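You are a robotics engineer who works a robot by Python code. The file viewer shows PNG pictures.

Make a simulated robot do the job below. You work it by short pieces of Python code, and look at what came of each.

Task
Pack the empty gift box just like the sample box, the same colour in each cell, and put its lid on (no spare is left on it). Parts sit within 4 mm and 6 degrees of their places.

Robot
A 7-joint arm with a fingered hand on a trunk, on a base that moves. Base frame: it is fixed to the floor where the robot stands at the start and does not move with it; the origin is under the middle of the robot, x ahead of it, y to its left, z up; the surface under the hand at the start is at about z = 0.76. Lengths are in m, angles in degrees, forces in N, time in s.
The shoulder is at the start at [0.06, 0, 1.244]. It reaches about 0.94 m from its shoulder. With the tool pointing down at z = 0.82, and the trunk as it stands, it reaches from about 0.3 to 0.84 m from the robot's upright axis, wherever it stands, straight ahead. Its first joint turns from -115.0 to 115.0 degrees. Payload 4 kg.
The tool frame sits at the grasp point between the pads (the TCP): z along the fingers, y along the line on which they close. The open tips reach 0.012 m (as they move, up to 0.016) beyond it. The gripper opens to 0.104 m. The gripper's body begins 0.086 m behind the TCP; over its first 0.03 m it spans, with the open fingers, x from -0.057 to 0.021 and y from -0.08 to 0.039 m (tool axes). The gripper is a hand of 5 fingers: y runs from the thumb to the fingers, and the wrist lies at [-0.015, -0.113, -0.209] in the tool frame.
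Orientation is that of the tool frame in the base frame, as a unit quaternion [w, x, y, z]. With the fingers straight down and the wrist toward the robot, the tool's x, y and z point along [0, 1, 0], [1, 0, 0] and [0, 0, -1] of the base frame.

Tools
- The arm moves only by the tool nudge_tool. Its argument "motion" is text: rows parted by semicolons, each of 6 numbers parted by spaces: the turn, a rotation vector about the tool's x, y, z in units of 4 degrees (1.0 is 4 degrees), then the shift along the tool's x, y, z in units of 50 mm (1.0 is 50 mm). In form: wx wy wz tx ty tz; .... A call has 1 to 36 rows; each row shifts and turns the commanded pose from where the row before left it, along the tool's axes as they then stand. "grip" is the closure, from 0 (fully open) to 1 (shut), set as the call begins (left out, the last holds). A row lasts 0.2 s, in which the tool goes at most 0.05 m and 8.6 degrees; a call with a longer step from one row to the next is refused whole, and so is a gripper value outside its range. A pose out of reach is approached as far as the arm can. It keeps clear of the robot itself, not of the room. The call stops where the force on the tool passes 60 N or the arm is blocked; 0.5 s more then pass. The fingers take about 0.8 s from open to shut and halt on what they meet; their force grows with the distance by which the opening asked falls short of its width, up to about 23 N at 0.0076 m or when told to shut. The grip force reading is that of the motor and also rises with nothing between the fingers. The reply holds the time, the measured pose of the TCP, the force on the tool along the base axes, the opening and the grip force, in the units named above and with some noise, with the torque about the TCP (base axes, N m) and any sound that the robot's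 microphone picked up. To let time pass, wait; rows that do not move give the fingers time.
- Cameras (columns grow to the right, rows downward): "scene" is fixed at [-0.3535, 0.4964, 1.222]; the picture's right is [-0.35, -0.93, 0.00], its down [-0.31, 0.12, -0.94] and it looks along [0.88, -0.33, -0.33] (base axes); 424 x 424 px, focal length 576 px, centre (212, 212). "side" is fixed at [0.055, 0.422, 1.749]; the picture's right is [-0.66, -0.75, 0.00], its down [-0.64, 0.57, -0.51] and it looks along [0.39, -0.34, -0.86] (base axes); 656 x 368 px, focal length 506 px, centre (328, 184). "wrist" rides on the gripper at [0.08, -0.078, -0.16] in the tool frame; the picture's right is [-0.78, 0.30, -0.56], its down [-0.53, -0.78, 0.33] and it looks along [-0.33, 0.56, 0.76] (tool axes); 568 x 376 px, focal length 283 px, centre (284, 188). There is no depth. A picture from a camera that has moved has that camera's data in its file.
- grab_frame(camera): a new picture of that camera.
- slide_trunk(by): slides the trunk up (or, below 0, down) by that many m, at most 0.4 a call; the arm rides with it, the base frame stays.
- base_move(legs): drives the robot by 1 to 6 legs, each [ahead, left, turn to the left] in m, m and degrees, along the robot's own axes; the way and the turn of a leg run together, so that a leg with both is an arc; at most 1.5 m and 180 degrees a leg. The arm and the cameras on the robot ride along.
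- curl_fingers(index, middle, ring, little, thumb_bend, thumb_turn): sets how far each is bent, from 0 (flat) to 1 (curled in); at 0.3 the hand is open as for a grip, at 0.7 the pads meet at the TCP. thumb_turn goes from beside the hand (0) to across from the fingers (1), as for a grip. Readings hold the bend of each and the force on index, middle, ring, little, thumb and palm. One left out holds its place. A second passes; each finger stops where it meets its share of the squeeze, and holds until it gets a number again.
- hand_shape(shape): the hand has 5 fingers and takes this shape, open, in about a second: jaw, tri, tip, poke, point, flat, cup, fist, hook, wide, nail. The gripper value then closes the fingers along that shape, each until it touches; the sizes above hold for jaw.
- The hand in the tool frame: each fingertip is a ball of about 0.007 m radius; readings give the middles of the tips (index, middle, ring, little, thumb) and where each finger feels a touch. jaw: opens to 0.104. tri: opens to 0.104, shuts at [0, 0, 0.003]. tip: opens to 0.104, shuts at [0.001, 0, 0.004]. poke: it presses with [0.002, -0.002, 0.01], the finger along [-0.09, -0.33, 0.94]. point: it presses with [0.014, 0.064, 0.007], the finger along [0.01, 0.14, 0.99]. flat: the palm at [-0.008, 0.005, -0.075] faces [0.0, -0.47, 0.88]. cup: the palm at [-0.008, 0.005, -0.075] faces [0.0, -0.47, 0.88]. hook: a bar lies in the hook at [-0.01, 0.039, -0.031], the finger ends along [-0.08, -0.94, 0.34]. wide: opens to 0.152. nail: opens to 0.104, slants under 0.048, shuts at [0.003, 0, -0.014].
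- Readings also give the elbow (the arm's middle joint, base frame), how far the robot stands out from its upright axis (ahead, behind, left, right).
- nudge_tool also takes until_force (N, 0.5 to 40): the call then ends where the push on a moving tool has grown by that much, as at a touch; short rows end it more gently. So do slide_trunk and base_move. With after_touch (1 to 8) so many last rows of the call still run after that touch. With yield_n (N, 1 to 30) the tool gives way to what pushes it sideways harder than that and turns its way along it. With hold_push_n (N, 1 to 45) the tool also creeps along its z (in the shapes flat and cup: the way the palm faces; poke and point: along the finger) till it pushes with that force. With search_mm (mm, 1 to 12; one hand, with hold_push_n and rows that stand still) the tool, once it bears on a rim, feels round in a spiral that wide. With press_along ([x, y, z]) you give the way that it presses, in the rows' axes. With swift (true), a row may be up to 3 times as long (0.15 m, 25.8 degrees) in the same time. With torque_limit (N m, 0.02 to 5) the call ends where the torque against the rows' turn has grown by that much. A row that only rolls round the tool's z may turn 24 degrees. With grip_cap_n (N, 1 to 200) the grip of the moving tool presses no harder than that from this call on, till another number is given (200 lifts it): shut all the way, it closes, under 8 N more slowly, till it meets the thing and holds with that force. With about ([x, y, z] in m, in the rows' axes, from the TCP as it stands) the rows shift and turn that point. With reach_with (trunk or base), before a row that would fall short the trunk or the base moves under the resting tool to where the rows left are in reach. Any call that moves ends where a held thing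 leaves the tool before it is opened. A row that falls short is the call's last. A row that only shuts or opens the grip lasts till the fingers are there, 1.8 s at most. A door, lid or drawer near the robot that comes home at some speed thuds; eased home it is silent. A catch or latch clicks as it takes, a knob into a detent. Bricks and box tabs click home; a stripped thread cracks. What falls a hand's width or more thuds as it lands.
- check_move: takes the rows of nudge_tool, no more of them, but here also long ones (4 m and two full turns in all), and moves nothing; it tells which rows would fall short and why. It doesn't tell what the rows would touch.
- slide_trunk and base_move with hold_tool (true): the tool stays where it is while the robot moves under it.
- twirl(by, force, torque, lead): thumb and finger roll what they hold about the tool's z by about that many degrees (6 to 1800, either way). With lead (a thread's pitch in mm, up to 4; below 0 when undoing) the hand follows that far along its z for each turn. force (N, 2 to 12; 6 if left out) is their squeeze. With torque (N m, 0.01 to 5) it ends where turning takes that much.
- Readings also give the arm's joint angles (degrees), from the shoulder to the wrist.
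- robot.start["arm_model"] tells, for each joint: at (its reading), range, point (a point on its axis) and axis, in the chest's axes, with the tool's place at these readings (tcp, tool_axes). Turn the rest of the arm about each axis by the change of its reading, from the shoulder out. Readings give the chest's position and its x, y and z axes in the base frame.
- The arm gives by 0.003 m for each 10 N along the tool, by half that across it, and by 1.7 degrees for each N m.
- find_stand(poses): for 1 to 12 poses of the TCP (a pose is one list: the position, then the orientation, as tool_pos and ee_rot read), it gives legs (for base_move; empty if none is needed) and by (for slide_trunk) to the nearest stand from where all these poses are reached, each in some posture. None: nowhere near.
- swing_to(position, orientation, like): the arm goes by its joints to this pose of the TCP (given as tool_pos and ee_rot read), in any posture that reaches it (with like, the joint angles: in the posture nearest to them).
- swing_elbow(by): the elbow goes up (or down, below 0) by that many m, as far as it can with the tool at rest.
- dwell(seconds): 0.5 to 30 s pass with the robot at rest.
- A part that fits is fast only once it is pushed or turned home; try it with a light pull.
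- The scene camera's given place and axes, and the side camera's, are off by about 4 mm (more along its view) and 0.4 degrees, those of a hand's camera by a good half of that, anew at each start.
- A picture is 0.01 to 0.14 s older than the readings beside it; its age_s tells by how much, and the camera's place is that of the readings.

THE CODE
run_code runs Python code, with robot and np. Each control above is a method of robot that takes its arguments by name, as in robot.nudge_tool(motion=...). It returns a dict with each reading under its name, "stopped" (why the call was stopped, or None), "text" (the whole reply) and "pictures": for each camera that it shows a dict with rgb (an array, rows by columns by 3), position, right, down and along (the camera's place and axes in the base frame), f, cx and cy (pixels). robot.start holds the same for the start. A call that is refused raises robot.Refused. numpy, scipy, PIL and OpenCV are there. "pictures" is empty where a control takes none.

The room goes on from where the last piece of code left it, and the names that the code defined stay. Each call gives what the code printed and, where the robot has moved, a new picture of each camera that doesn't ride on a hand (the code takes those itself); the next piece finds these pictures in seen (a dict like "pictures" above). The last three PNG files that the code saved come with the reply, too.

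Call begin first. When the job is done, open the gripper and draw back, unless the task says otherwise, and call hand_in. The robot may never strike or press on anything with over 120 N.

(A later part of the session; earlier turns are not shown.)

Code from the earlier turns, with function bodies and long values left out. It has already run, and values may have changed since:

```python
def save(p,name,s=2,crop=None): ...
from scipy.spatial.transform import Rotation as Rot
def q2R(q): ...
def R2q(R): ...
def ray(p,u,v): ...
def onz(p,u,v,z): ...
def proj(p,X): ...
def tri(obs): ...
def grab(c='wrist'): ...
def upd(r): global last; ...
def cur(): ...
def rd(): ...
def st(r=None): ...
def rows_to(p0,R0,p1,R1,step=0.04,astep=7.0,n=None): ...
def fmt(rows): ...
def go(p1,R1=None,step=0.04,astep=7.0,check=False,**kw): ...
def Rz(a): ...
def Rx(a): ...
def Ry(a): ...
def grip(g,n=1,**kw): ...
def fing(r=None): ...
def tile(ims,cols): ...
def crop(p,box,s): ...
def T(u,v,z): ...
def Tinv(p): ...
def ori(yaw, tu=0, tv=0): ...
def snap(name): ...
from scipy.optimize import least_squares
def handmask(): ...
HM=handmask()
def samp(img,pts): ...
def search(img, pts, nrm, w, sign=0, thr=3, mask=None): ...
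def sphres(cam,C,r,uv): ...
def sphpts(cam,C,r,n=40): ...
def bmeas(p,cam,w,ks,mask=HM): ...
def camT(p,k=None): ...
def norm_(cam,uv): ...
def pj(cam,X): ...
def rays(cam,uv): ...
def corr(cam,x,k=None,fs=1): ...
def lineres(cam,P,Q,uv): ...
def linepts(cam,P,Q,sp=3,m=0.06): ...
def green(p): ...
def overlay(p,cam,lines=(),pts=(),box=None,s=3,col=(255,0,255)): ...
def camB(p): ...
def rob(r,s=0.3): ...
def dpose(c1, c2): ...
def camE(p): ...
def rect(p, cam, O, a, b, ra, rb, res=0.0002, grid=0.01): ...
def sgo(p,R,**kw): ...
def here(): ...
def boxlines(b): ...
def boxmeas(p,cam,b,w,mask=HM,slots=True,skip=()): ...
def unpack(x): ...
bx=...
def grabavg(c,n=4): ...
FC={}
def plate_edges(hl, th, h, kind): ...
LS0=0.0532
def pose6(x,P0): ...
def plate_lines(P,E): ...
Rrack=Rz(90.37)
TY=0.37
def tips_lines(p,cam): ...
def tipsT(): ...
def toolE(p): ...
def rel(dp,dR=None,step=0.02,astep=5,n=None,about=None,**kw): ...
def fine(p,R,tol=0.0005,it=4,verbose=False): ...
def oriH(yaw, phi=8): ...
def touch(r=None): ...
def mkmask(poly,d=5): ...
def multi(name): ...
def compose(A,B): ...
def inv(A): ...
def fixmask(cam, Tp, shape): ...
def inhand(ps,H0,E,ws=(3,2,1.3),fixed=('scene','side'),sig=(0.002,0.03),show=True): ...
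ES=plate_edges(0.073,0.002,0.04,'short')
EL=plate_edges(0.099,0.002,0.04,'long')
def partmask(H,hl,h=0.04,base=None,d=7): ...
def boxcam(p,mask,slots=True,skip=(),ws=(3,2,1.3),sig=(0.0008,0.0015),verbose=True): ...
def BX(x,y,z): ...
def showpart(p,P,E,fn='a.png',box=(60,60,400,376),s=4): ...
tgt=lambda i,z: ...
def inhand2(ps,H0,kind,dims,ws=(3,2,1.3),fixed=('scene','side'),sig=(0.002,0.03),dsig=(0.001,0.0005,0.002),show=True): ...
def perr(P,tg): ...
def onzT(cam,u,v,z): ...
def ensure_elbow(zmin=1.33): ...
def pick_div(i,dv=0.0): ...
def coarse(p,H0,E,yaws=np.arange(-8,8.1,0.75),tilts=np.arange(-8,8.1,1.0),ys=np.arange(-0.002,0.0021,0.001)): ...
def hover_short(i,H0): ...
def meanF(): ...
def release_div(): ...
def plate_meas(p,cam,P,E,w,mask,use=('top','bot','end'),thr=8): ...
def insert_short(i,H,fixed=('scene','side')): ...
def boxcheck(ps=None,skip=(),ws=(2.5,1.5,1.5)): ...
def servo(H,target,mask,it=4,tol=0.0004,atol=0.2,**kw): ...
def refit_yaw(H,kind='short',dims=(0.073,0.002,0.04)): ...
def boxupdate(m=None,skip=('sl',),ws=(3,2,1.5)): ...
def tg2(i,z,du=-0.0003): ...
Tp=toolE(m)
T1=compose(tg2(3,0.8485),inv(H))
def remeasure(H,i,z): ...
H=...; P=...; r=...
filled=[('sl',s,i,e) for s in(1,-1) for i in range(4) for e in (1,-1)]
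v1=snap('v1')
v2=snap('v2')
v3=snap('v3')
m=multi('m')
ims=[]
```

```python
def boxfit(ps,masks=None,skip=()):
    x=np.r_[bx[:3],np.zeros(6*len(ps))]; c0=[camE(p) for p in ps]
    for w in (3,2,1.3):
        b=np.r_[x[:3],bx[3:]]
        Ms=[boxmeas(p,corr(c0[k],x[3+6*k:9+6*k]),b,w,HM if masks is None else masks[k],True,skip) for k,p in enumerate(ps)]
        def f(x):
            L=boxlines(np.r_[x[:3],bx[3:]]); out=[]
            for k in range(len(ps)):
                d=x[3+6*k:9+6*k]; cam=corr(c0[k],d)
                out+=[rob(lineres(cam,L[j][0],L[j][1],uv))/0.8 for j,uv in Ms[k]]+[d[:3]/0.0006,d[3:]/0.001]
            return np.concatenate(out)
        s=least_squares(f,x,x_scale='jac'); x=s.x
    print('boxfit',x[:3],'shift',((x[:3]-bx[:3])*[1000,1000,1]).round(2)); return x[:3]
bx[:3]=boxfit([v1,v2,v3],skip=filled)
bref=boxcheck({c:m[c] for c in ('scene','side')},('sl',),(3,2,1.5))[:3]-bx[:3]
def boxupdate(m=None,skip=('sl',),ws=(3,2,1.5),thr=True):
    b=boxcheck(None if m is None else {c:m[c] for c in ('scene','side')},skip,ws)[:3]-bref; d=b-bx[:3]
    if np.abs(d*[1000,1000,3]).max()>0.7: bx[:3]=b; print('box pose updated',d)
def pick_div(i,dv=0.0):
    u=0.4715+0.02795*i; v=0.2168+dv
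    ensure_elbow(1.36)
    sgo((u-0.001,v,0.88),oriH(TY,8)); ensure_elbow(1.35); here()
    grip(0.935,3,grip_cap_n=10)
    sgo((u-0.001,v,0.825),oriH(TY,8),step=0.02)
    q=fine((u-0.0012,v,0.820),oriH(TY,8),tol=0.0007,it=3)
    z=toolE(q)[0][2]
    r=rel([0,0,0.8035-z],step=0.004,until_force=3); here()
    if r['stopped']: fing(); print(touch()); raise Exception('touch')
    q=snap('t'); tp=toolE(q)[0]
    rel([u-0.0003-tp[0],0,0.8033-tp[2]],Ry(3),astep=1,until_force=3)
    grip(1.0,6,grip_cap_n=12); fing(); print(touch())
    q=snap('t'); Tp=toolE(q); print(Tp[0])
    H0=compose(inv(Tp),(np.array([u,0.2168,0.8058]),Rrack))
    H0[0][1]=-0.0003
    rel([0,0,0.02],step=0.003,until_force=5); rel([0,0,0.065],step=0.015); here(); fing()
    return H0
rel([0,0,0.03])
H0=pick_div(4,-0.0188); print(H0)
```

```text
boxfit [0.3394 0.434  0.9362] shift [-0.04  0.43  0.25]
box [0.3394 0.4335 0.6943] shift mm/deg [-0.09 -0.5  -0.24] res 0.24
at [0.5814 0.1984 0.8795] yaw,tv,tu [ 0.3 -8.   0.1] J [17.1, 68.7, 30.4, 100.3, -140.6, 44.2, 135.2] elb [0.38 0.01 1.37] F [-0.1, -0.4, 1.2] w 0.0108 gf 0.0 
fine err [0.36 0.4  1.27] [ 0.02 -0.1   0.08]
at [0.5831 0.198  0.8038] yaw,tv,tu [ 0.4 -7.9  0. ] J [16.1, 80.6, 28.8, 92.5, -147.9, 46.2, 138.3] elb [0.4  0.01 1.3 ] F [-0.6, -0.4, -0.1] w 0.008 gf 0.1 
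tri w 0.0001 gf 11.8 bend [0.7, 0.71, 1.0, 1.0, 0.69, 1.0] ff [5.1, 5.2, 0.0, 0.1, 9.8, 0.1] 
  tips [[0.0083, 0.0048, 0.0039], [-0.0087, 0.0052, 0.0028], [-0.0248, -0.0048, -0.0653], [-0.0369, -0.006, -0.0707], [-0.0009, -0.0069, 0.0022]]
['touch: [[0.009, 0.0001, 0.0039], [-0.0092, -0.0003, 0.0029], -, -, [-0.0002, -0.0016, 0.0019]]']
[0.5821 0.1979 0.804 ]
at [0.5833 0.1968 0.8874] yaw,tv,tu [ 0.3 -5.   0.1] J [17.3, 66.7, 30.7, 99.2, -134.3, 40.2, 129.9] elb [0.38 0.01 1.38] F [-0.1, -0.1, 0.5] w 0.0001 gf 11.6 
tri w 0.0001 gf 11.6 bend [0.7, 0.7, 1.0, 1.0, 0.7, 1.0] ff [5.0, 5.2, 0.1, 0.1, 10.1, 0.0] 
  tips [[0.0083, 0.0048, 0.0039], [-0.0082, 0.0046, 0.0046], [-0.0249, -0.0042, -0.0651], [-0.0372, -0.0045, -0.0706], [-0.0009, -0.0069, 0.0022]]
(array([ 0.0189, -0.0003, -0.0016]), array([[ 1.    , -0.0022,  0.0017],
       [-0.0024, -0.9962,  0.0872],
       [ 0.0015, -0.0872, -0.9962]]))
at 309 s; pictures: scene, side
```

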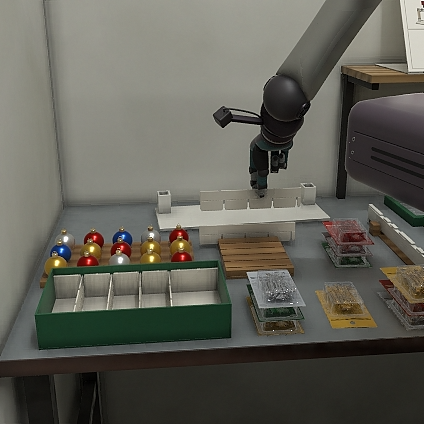

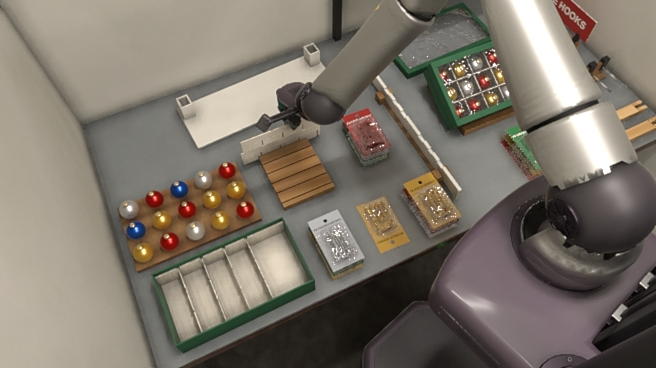

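```python
DL=(0.099,0.002,0.040)
tgL=lambda x,z,dy=0.0:(BX(x,bx[10]-LS0+dy,z),Rz(bx[2]+90))
sgo((0.45,0.33,0.895),oriH(1,5)); sgo(BX(0.024,0.010,0.882),oriH(1,5)); here()
m=multi('m'); boxcam(m,partmask(H0,0.099,d=21),skip=filled)
Hc=coarse(m,H0,EL,yaws=np.arange(-6,6.1,0.4))
H=inhand2([m],Hc,'long',DL,ws=(3,2,1.3),fixed=('scene',),show=2,dsig=(1e-5,1e-5,1e-5),sig=(0.0008,np.array([0.02,0.01,0.02]))); print(H)
P=compose(toolE(m),H); perr(P,tgL(0.024,0.88))
tile([overlay(m,m['cam'],plate_lines(P,EL),[],(100,110,330,300),5),overlay(m['scene'],FC['scene'],plate_lines(P,EL),[],(30,215,200,310),7),],1).save('a.png')
overlay(m['side'],FC['side'],plate_lines(P,EL),[],(130,200,330,350),6).save('b.png')
```

```text
at [0.3643 0.4452 0.8826] yaw,tv,tu [ 1.1 -5.1 -0.1] J [-18.6, 75.2, 43.7, 94.9, -114.1, 70.2, 137.8] elb [0.34 0.21 1.34] F [0.1, 0.1, 0.2] w 0.0001 gf 11.9 
  boxcam [-0.35 -0.78 -0.12] [0.03 0.01 0.04] res 0.13 161
coarse (np.float64(21.680968042288956), np.float64(-0.399999999999995), np.float64(-2.0), np.float64(-0.001))
in hand [19.2995 -1.1247 -3.5367] change [ 0.44  0.5  -1.92] [1.98 0.37 0.23] sd [0.18 0.23 0.46] [0.13 0.27 0.14] dims [99.0005  2.0034 40.0001]
0 w [('top', 61, -0.11), ('bot', 33, 0.05), ('bot', 29, -0.03), ('bot', 15, -0.13), ('end', 15, 0.08), ('slot', 4, -0.21), ('top', 57, 0.19)]
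0 scene [('bot', 10, -0.31), ('bot', 11, 0.14), ('bot', 9, -0.09), ('bot', 11, 0.11), ('end', 10, -0.07), ('end', 7, -0.28), ('top', 26, 0.22)]
(array([ 0.0193, -0.0011, -0.0035]), array([[ 1.    , -0.0057, -0.0046],
       [-0.0053, -0.9962,  0.0869],
       [-0.0051, -0.0869, -0.9962]]))
part at [0.3612 0.464  0.8855] err [ 1.65  7.16 -5.47] [-0.11  0.12 -0.15]
at 312 s; pictures: scene, side, a.png, b.png
```

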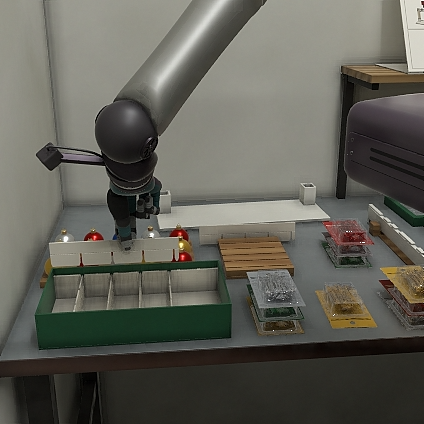

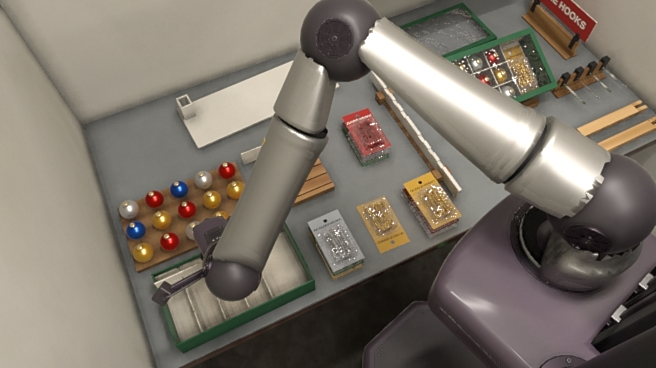

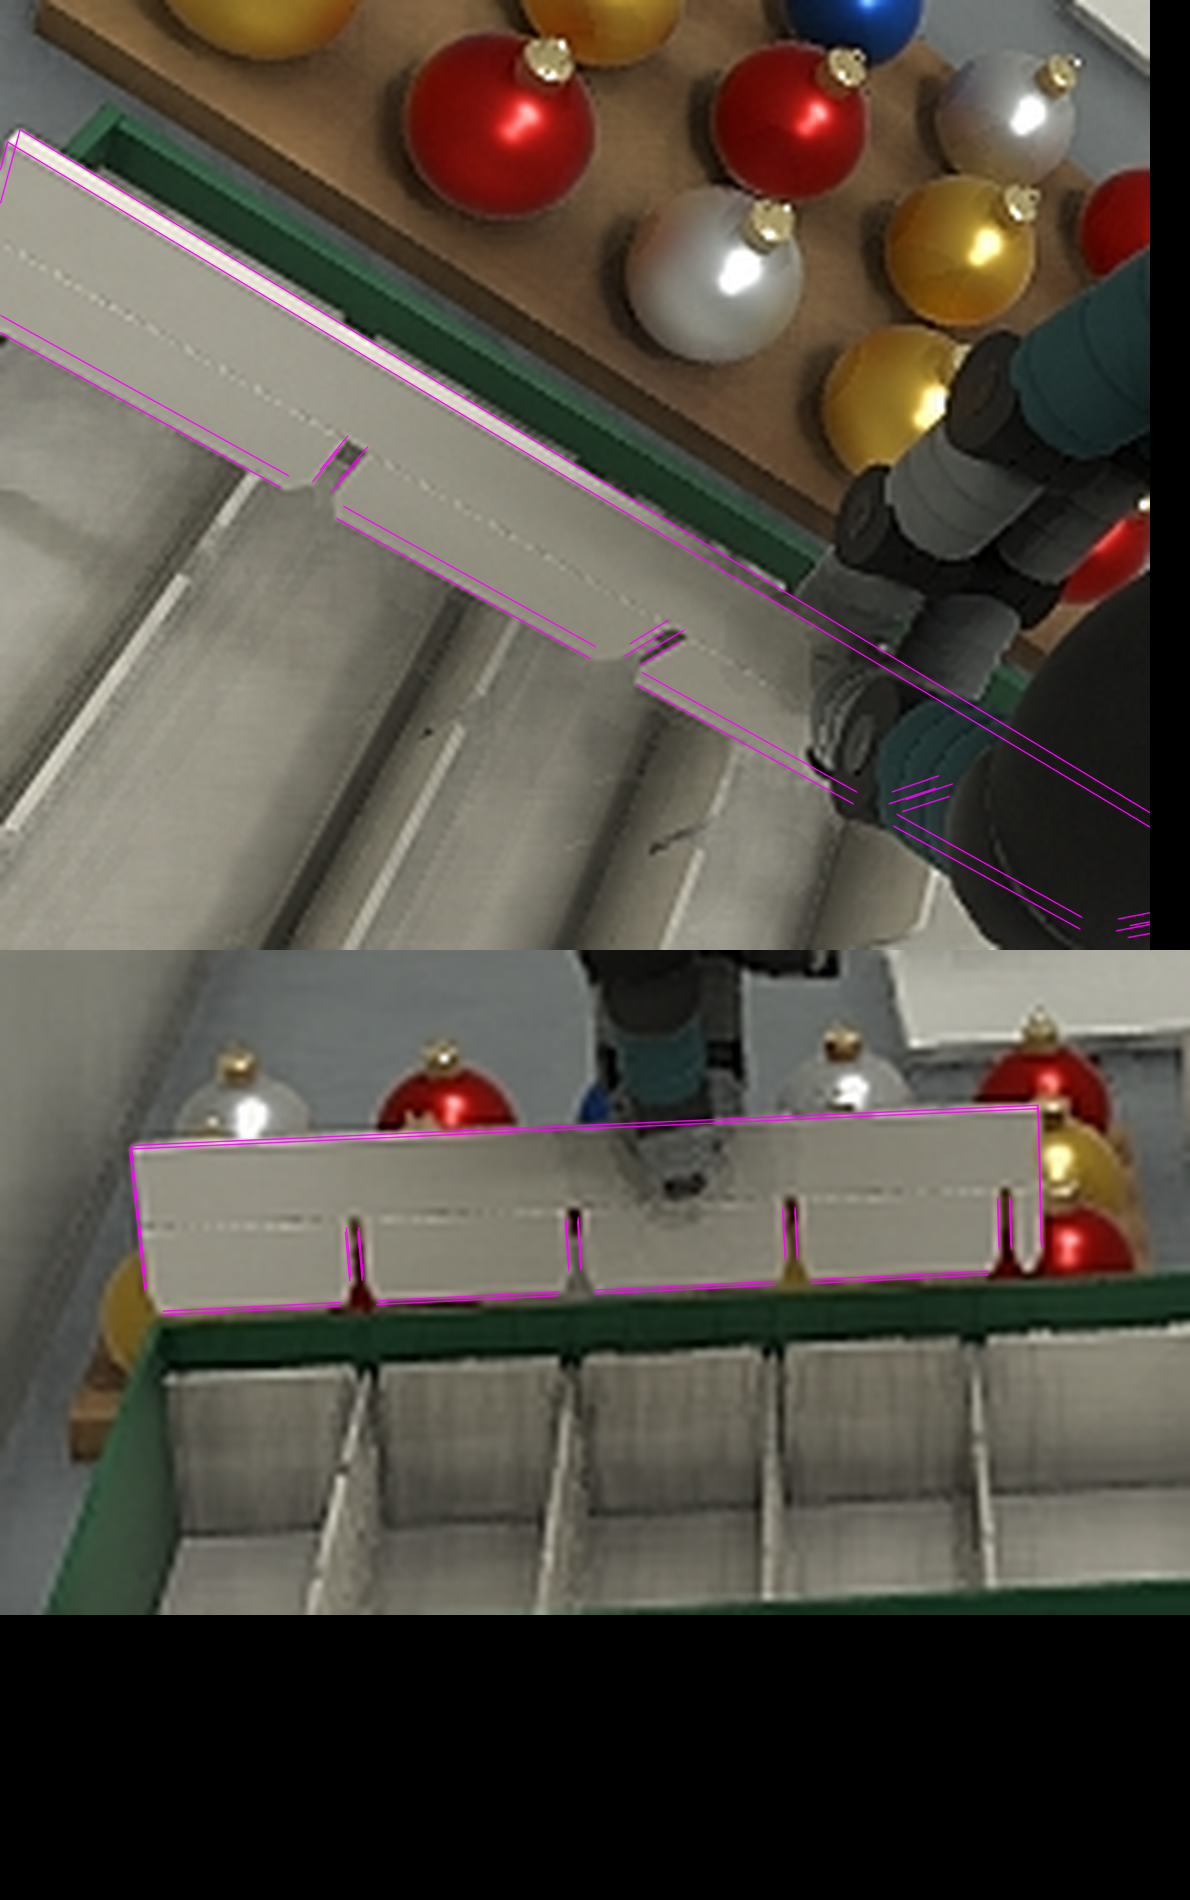

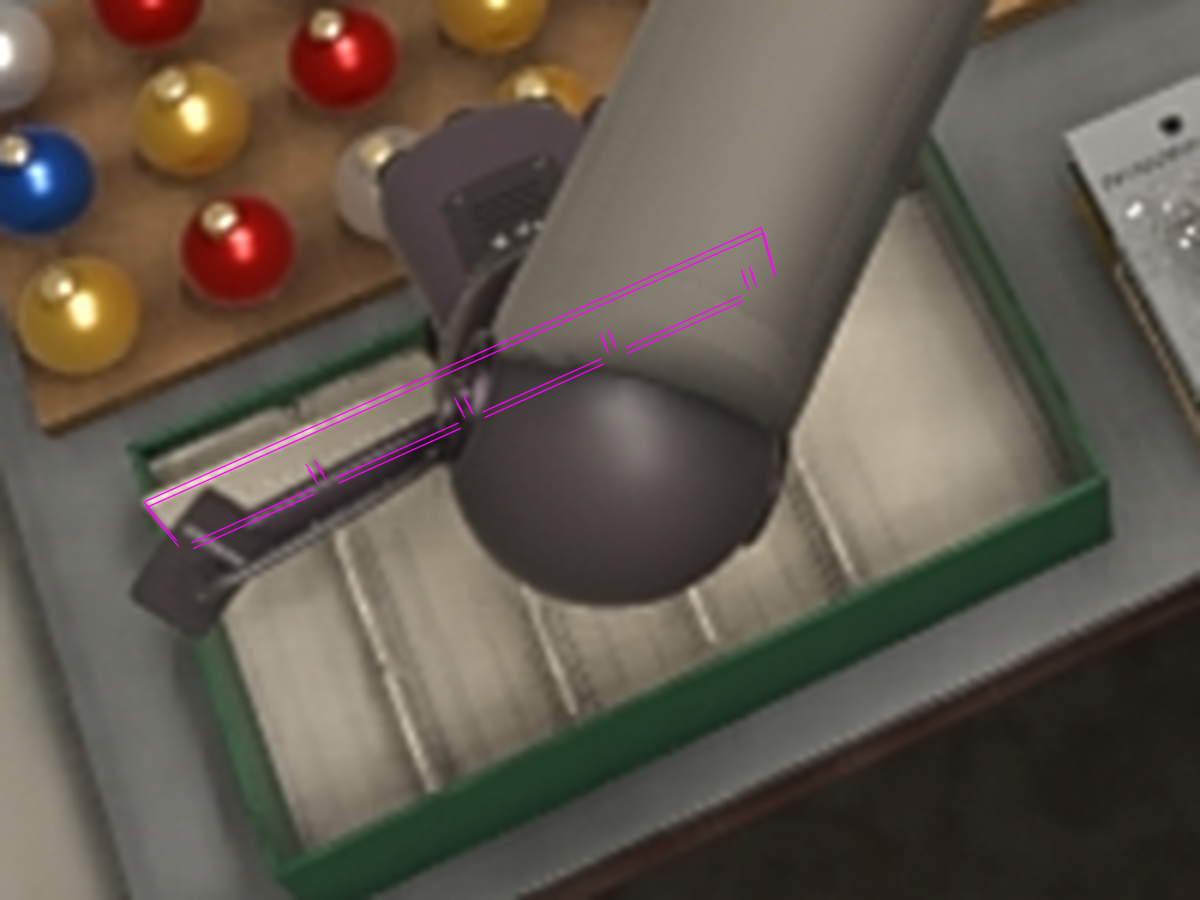

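```python
def remeasureL(H,tg,fixed=(),upd_box=True):
    m=multi('m')
    if upd_box: boxupdate(m)
    Hc=coarse(m,H,EL,yaws=np.arange(-4,4.1,0.2),tilts=[0],ys=[0])
    boxcam(m,partmask(Hc,0.099),skip=filled)
    H=inhand2([m],Hc,'long',DL,ws=(2,1.5,1.3),fixed=fixed,show=0,dsig=(1e-5,1e-5,1e-5),sig=(np.array([0.0002,0.0004,0.0001]),np.array([0.005,0.001,0.02])))
    P=compose(toolE(m),H); perr(P,tg)
    ls=plate_lines(P,EL); 
    tile([overlay(m,m['cam'],ls,[],(80,110,330,310),5),overlay(m['scene'],FC['scene'],[],[],(30,235,200,325),7)],1).crop((0,0,1250,1630)).save('a.png')
    return m,H,P
PM=partmask(H,0.099)
p,P=servo(H,tgL(0.024,0.862,-0.0005),PM,it=5,tol=0.0006,atol=0.3,skip=filled)
m,H,P=remeasureL(H,tgL(0.024,0.862),upd_box=False)
r=rel([0,0,0.8465-P[0][2]],step=0.003,until_force=2.5)
m,H,P=remeasureL(H,tgL(0.024,0.8465),upd_box=False)
```

```text
boxcam [-0.15  0.3  -0.56] [0.07 0.01 0.01] res 0.11 217
part err [  0.97   6.37 -23.51] [-0.15  0.04 -0.08]
  boxcam [-0.11 -0.24 -0.25] [0.04 0.   0.02] res 0.09 237
part err [ 0.13 -0.26  0.19] [-0.15  0.06 -0.12]
coarse (np.float64(23.23532881654284), np.float64(0.20000000000000373), 0, 0)
  boxcam [-0.14 -0.19 -0.21] [ 0.04 -0.    0.03] res 0.09 239
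in hand [19.0696 -1.1296 -3.5492] change [-0.23 -0.07 -0.01] [ 0.59 -0.01  0.16] sd [0.08 0.08 0.1 ] [0.09 0.06 0.07] dims [98.9998  2.002  40.0006]
part at [0.3627 0.4707 0.8619] err [0.13 0.45 0.14] [-0.16 -0.53  0.23]
coarse (np.float64(22.58446302289848), np.float64(0.8000000000000043), 0, 0)
  boxcam [0.06 0.36 0.38] [ 0.05 -0.01 -0.  ] res 0.08 234
in hand [19.112  -0.9562 -3.5652] change [ 0.03 -0.09 -0.02] [-0.07 -0.01  0.13] sd [0.08 0.08 0.1 ] [0.1  0.06 0.07] dims [99.0002  2.0017 39.9999]
part at [0.3634 0.4706 0.8469] err [-0.58  0.58 -0.37] [-0.2  -0.46  1.15]
at 317 s; pictures: scene, side, a.png
```

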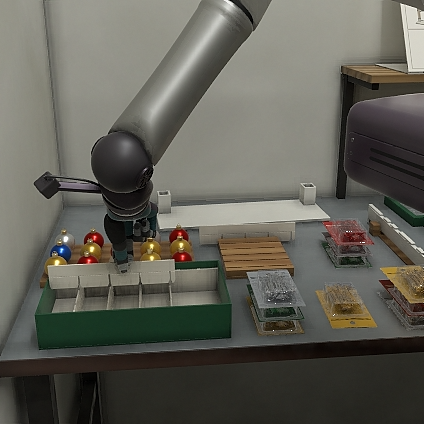

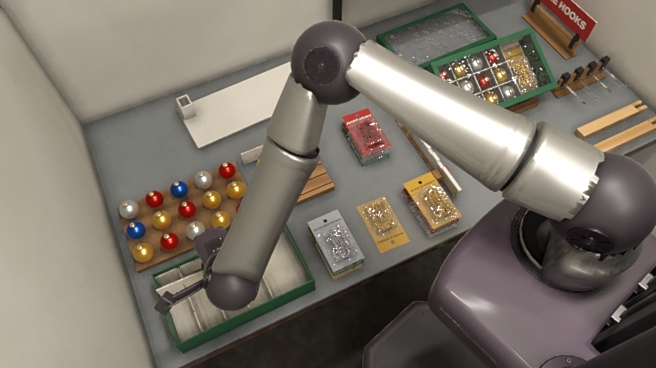

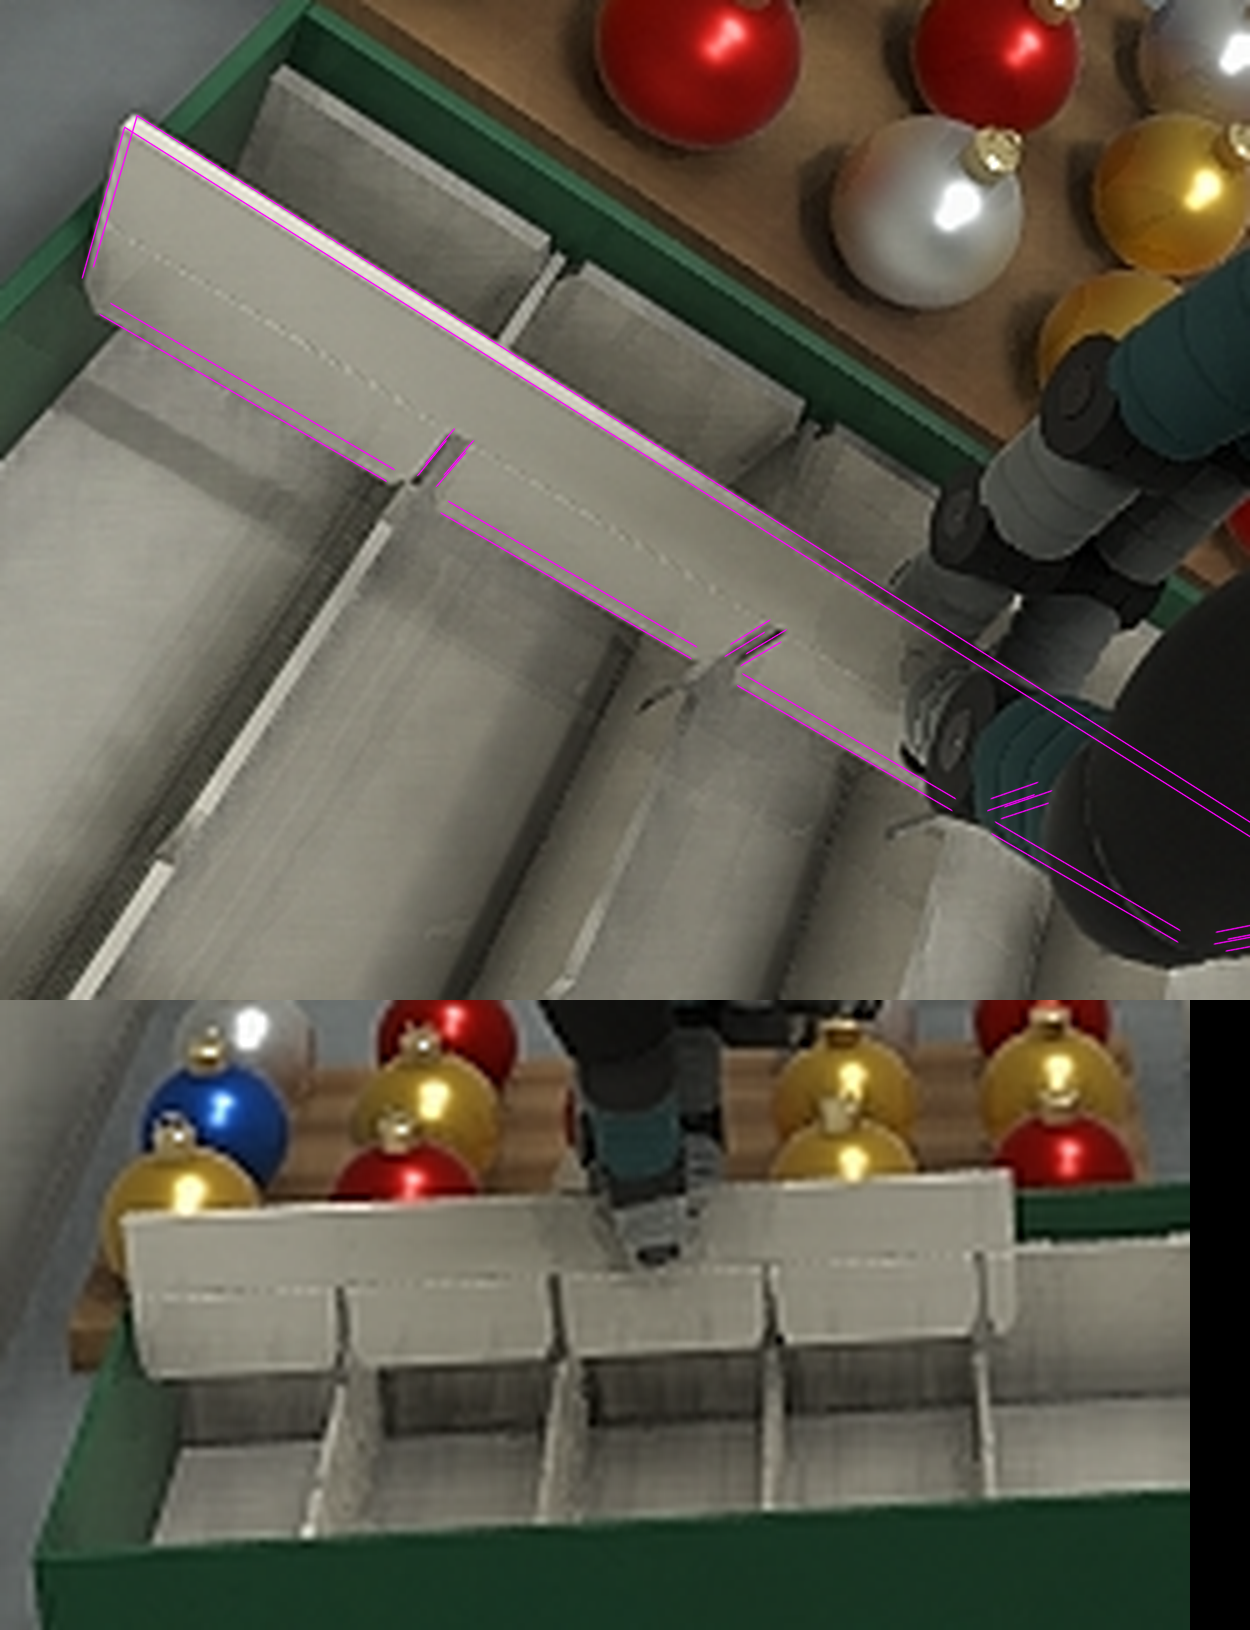

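```python
def correct(m,H,tg,g=0.85):
    Tp=toolE(m); P=compose(Tp,H); a=Rot.from_matrix(tg[1]@P[1].T).as_rotvec(); a[:2]*=(np.abs(a[:2])>np.radians(0.6))
    Tg=(P[0]+g*(tg[0]-P[0]),Rot.from_rotvec(a).as_matrix()@P[1]); T1=compose(Tg,inv(H)); rel(T1[0]-Tp[0],T1[1]@Tp[1].T,astep=0.7,step=0.01)
correct(m,H,tgL(0.024,0.8465,-0.0002))
m,H,P=remeasureL(H,tgL(0.024,0.8465),upd_box=False)
a=np.degrees(Rot.from_matrix(tgL(0.024,0.8465)[1]@P[1].T).as_rotvec()); e=tgL(0.024,0.8465)[0]-P[0]
if abs(a[2])<0.6 and np.abs(e[:2]).max()<0.0011:
    r=rel([0,0,-0.016],step=0.003,until_force=3); here()
    m,H,P=remeasureL(H,tgL(0.024,0.8305))
```

```text
coarse (np.float64(22.43058689490357), np.float64(3.552713678800501e-15), 0, 0)
  boxcam [-0.31 -0.03 -0.81] [0.06 0.02 0.04] res 0.08 231
in hand [19.1222 -0.9669 -3.5842] change [ 0.01 -0.01 -0.02] [-0.   -0.01  0.01] sd [0.08 0.07 0.1 ] [0.1  0.06 0.06] dims [99.0002  2.0017 40.    ]
part at [0.3625 0.4709 0.847 ] err [ 0.36  0.27 -0.45] [-0.1  -0.52  0.08]
at [0.3664 0.4518 0.8279] yaw,tv,tu [ 1.8 -5.  -0.1] J [-21.7, 82.0, 39.9, 88.7, -117.5, 67.6, 139.7] elb [0.33 0.23 1.29] F [0.0, 0.1, -0.4] w 0.0001 gf 11.6 
box [0.3391 0.4336 0.7093] shift mm/deg [-0.31 -0.47 -0.23] res 0.25
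coarse (np.float64(21.88223227741241), np.float64(-0.599999999999997), 0, 0)
  boxcam [-0.23 -0.25  0.18] [0.01 0.   0.04] res 0.10 241
in hand [19.3364 -1.0832 -3.5863] change [ 0.23  0.08 -0.  ] [ 0.07  0.01 -0.11] sd [0.08 0.08 0.1 ] [0.1  0.06 0.07] dims [99.0002  2.0017 40.0002]
part at [0.3631 0.4715 0.8308] err [-0.28 -0.3  -0.33] [-0.01 -0.58 -0.62]
at 320 s; pictures: scene, side, a.png
```

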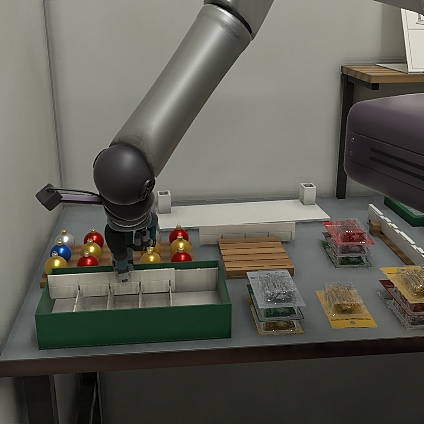

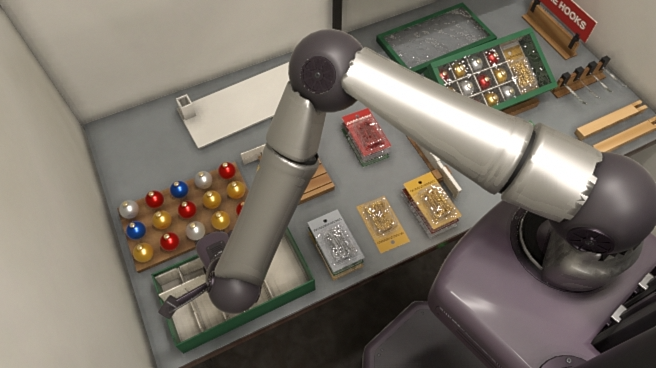

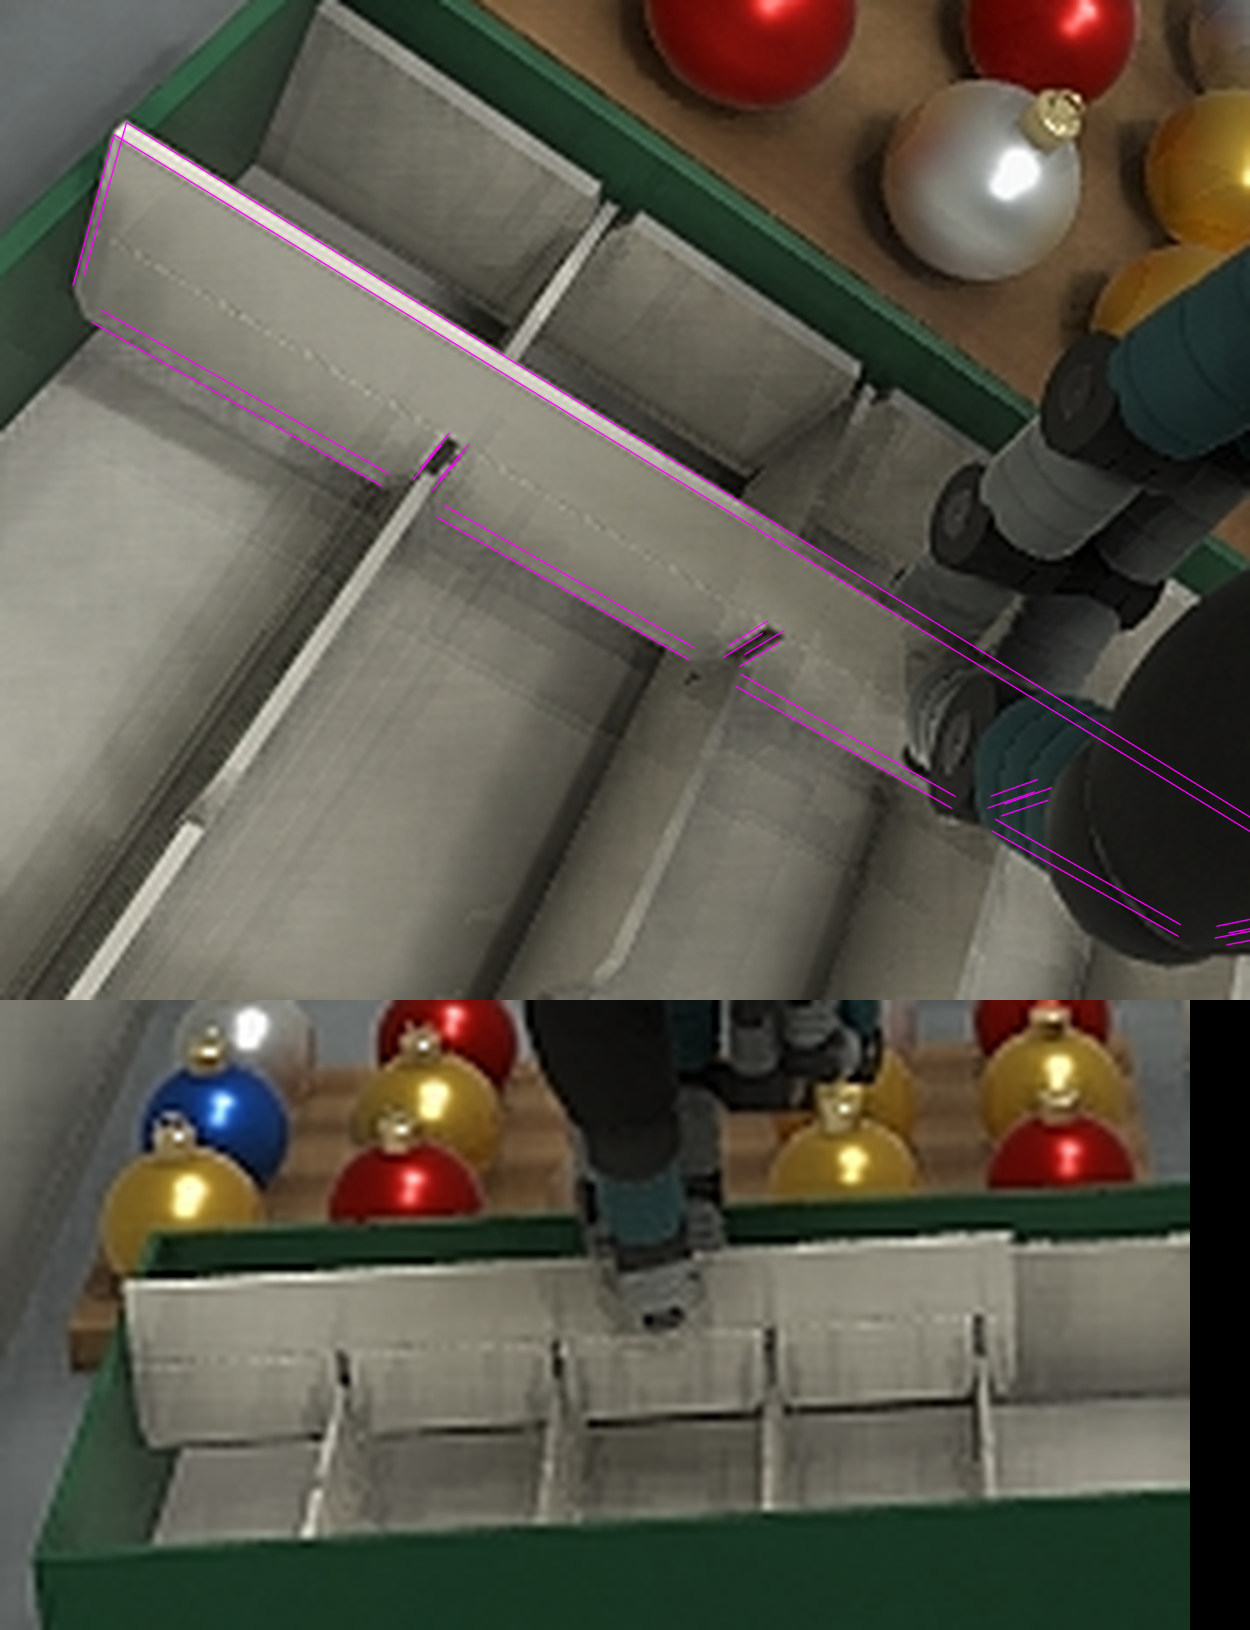

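```python
rel([0,0,-0.002],Rz(-0.5),about=P[0],astep=0.3)
r=rel([0,0,0.800-P[0][2]+0.002],step=0.003,until_force=4); here()
m,H,P=remeasureL(H,tgL(0.024,0.8035)); print(meanF()); fing()
```

```text
STOPPED stopped in row 10: the force on the tool changed by as much as was asked; the commanded pose now lies on the row's line, as far along as the tool got
at [0.3655 0.4512 0.8003] yaw,tv,tu [ 1.3 -4.9 -0.2] J [-22.5, 86.0, 39.0, 85.6, -119.4, 67.2, 140.8] elb [0.33 0.23 1.27] F [0.3, 0.5, 1.6] w 0.0001 gf 11.8 stopped in row 10: the force on the tool changed by as much as was asked; the commanded pose now lies on the row's line, as far along as the tool got
box [0.3394 0.4337 0.7891] shift mm/deg [-0.02 -0.35 -0.15] res 0.24
coarse (np.float64(21.622373108830914), np.float64(0.4000000000000039), 0, 0)
  boxcam [-1.02 -0.03 -0.  ] [-0.03  0.03  0.03] res 0.11 263
in hand [19.5442 -0.9465 -3.5866] change [ 0.2  0.  -0. ] [-0.62  0.01 -0.11] sd [0.09 0.08 0.1 ] [0.1  0.06 0.07] dims [99.0005  2.0012 39.9995]
part at [0.3624 0.4709 0.8036] err [ 0.41  0.31 -0.11] [-0.02 -0.04  0.2 ]
[0.02, -1.27, 1.54]
tri w 0.0001 gf 12.3 bend [0.7, 0.71, 1.0, 1.0, 0.69, 1.0] ff [5.2, 5.3, 0.1, 0.0, 10.3, 0.0] 
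  tips [[0.0095, 0.0054, 0.0037], [-0.0082, 0.0046, 0.0046], [-0.0249, -0.0042, -0.0651], [-0.0372, -0.0045, -0.0706], [0.0012, -0.0066, 0.0018]]
at 324 s; pictures: scene, side, a.png
```

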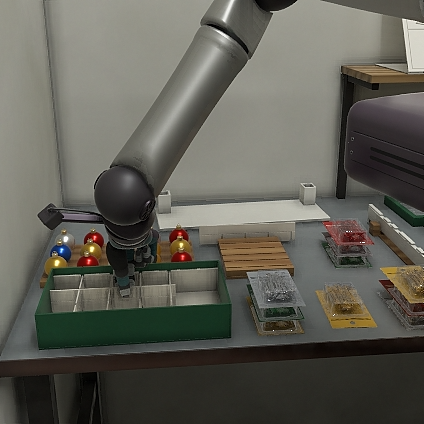

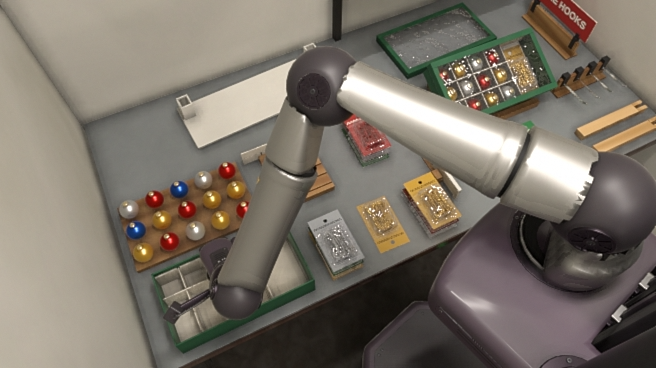

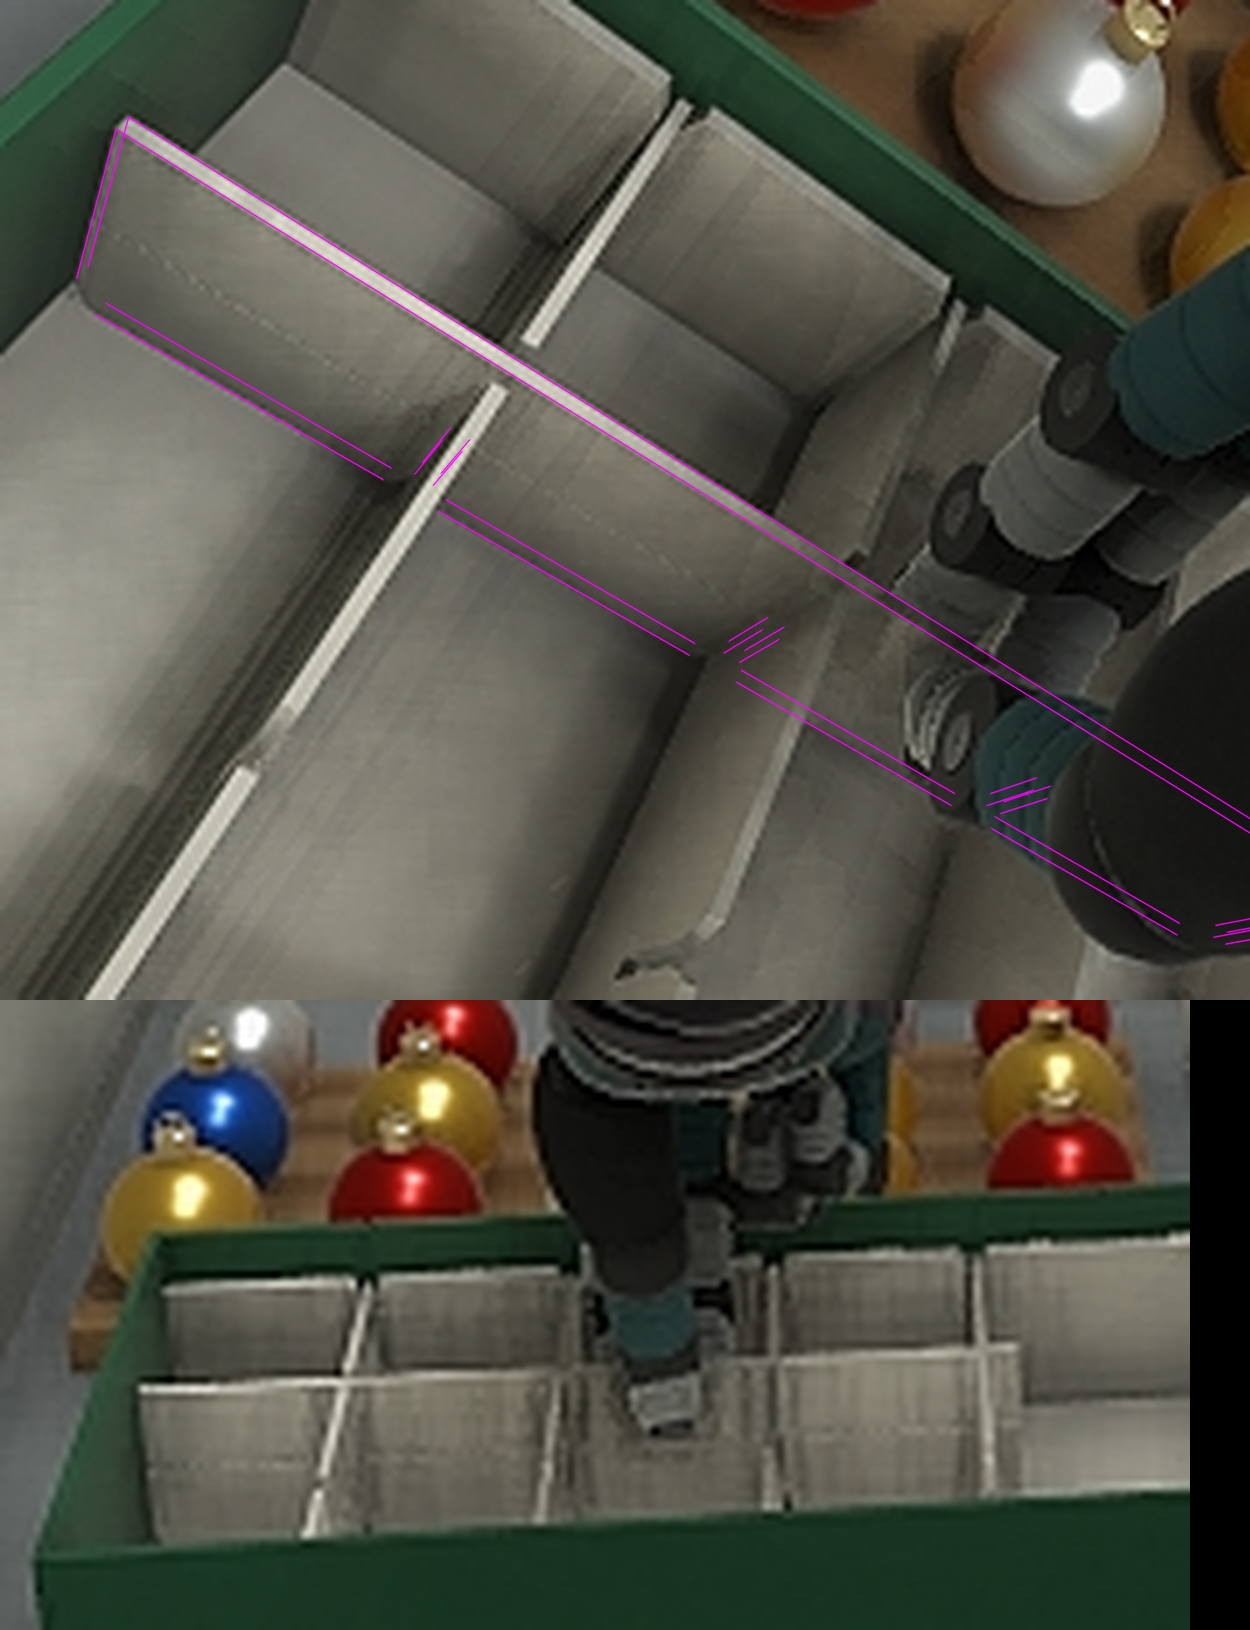

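```python
release_div(); here()
H0=pick_div(5,-0.0188); H0[0][2]-=0.001; print(H0)
sgo((0.45,0.33,0.895),oriH(1,5)); sgo(BX(-0.024,0.012,0.882),oriH(1,5)); here()
m=multi('m'); boxupdate(m); boxcam(m,partmask(H0,0.099,d=21),skip=filled)
Hc=coarse(m,H0,EL,yaws=np.arange(-6,6.1,0.4))
H=inhand2([m],Hc,'long',DL,ws=(3,2,1.3),fixed=('scene',),show=2,dsig=(1e-5,1e-5,1e-5),sig=(0.0008,np.array([0.02,0.01,0.02]))); print(H)
P=compose(toolE(m),H); perr(P,tgL(-0.024,0.88))
tile([overlay(m,m['cam'],plate_lines(P,EL),[],(80,110,330,300),5),overlay(m['scene'],FC['scene'],plate_lines(P,EL),[],(30,225,200,320),7),],1).crop((0,0,1250,1615)).save('a.png')
```

```text
at [0.3655 0.4514 0.8903] yaw,tv,tu [ 1.3 -4.9 -0.2] J [-19.2, 74.4, 43.8, 94.0, -112.5, 69.9, 136.3] elb [0.33 0.21 1.34] F [0.3, 1.1, -0.5] w 0.0114 gf 0.2 
at [0.608  0.1992 0.8812] yaw,tv,tu [ 0.5 -8.1  0.2] J [2.8, 64.7, 11.5, 95.2, -140.7, 31.7, 150.1] elb [0.37 0.08 1.4 ] F [0.2, 0.0, 0.4] w 0.0114 gf 0.1 
fine err [-0.54  1.14 -1.65] [ 0.06 -0.05  0.11]
at [0.6095 0.1971 0.8031] yaw,tv,tu [ 0.3 -8.  -0. ] J [6.2, 77.4, 15.8, 87.4, -145.6, 36.6, 148.9] elb [0.39 0.07 1.32] F [0.1, 0.0, 0.1] w 0.005 gf 0.0 
tri w 0.0002 gf 12.0 bend [0.7, 0.7, 1.0, 1.0, 0.7, 1.0] ff [6.3, 6.1, 0.1, 0.0, 12.4, 0.0] 
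  tips [[0.0097, 0.0049, 0.0041], [-0.0087, 0.0064, 0.0038], [-0.0247, -0.006, -0.0636], [-0.0361, -0.0067, -0.0691], [-0.0001, -0.006, 0.0034]]
['touch: [[0.01, 0.0004, 0.0038], [-0.0081, 0.0004, 0.0029], -, -, [0.0002, -0.001, 0.0029]]']
[0.6114 0.1968 0.8043]
at [0.6125 0.1967 0.8891] yaw,tv,tu [ 0.2 -4.9  0.2] J [4.6, 63.4, 13.4, 93.7, -132.6, 27.6, 140.7] elb [0.36 0.08 1.4 ] F [-0.2, -0.6, 0.5] w 0.0002 gf 12.2 
tri w 0.0002 gf 12.2 bend [0.7, 0.7, 1.0, 1.0, 0.7, 1.0] ff [6.0, 6.8, 0.0, 0.0, 12.8, 0.0] 
  tips [[0.0097, 0.0049, 0.0041], [-0.0087, 0.0064, 0.0038], [-0.0249, -0.0052, -0.0643], [-0.0366, -0.0054, -0.0712], [-0.0001, -0.006, 0.0034]]
(array([ 0.02  , -0.0003, -0.0024]), array([[ 1.    , -0.0029,  0.0016],
       [-0.003 , -0.9964,  0.0843],
       [ 0.0014, -0.0843, -0.9964]]))
at [0.3147 0.4459 0.8802] yaw,tv,tu [ 1.2 -5.3 -0. ] J [-33.7, 68.1, 30.1, 98.0, -103.6, 62.4, 147.8] elb [0.27 0.26 1.38] F [-0.1, 0.4, -0.1] w 0.0002 gf 12.1 
box [0.3398 0.4336 0.9015] shift mm/deg [ 0.35 -0.41 -0.03] res 0.18
  boxcam [ 0.6  -0.05  0.47] [ 0.01 -0.05  0.05] res 0.19 192
coarse (np.float64(19.253473043740556), np.float64(1.2000000000000064), np.float64(0.0), np.float64(0.001))
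in hand [19.9954  0.0041 -3.5209] change [ 0.04 -1.11 -1.08] [-0.71  1.46 -0.33] sd [0.2  0.26 0.51] [0.14 0.29 0.14] dims [99.0002  2.0019 39.9999]
0 w [('top', 64, -0.07), ('bot', 33, -0.01), ('bot', 28, 0.04), ('bot', 17, -0.04), ('slot', 4, 0.6), ('slot', 4, -0.82), ('top', 65, 0.08), ('slot', 4, -0.15)]
0 scene [('bot', 13, 0.17), ('bot', 13, 0.17), ('bot', 13, 0.08), ('bot', 13, -0.29), ('end', 10, 0.28), ('end', 10, -0.21), ('top', 29, 0.37)]
(array([ 0.02  ,  0.    , -0.0035]), array([[ 0.9996,  0.0102, -0.0251],
       [ 0.012 , -0.9973,  0.072 ],
       [-0.0243, -0.0723, -0.9971]]))
part at [0.314  0.4665 0.8842] err [ 0.82  3.87 -4.25] [-1.5   1.1   0.24]
at 350 s; pictures: scene, side, a.png
```

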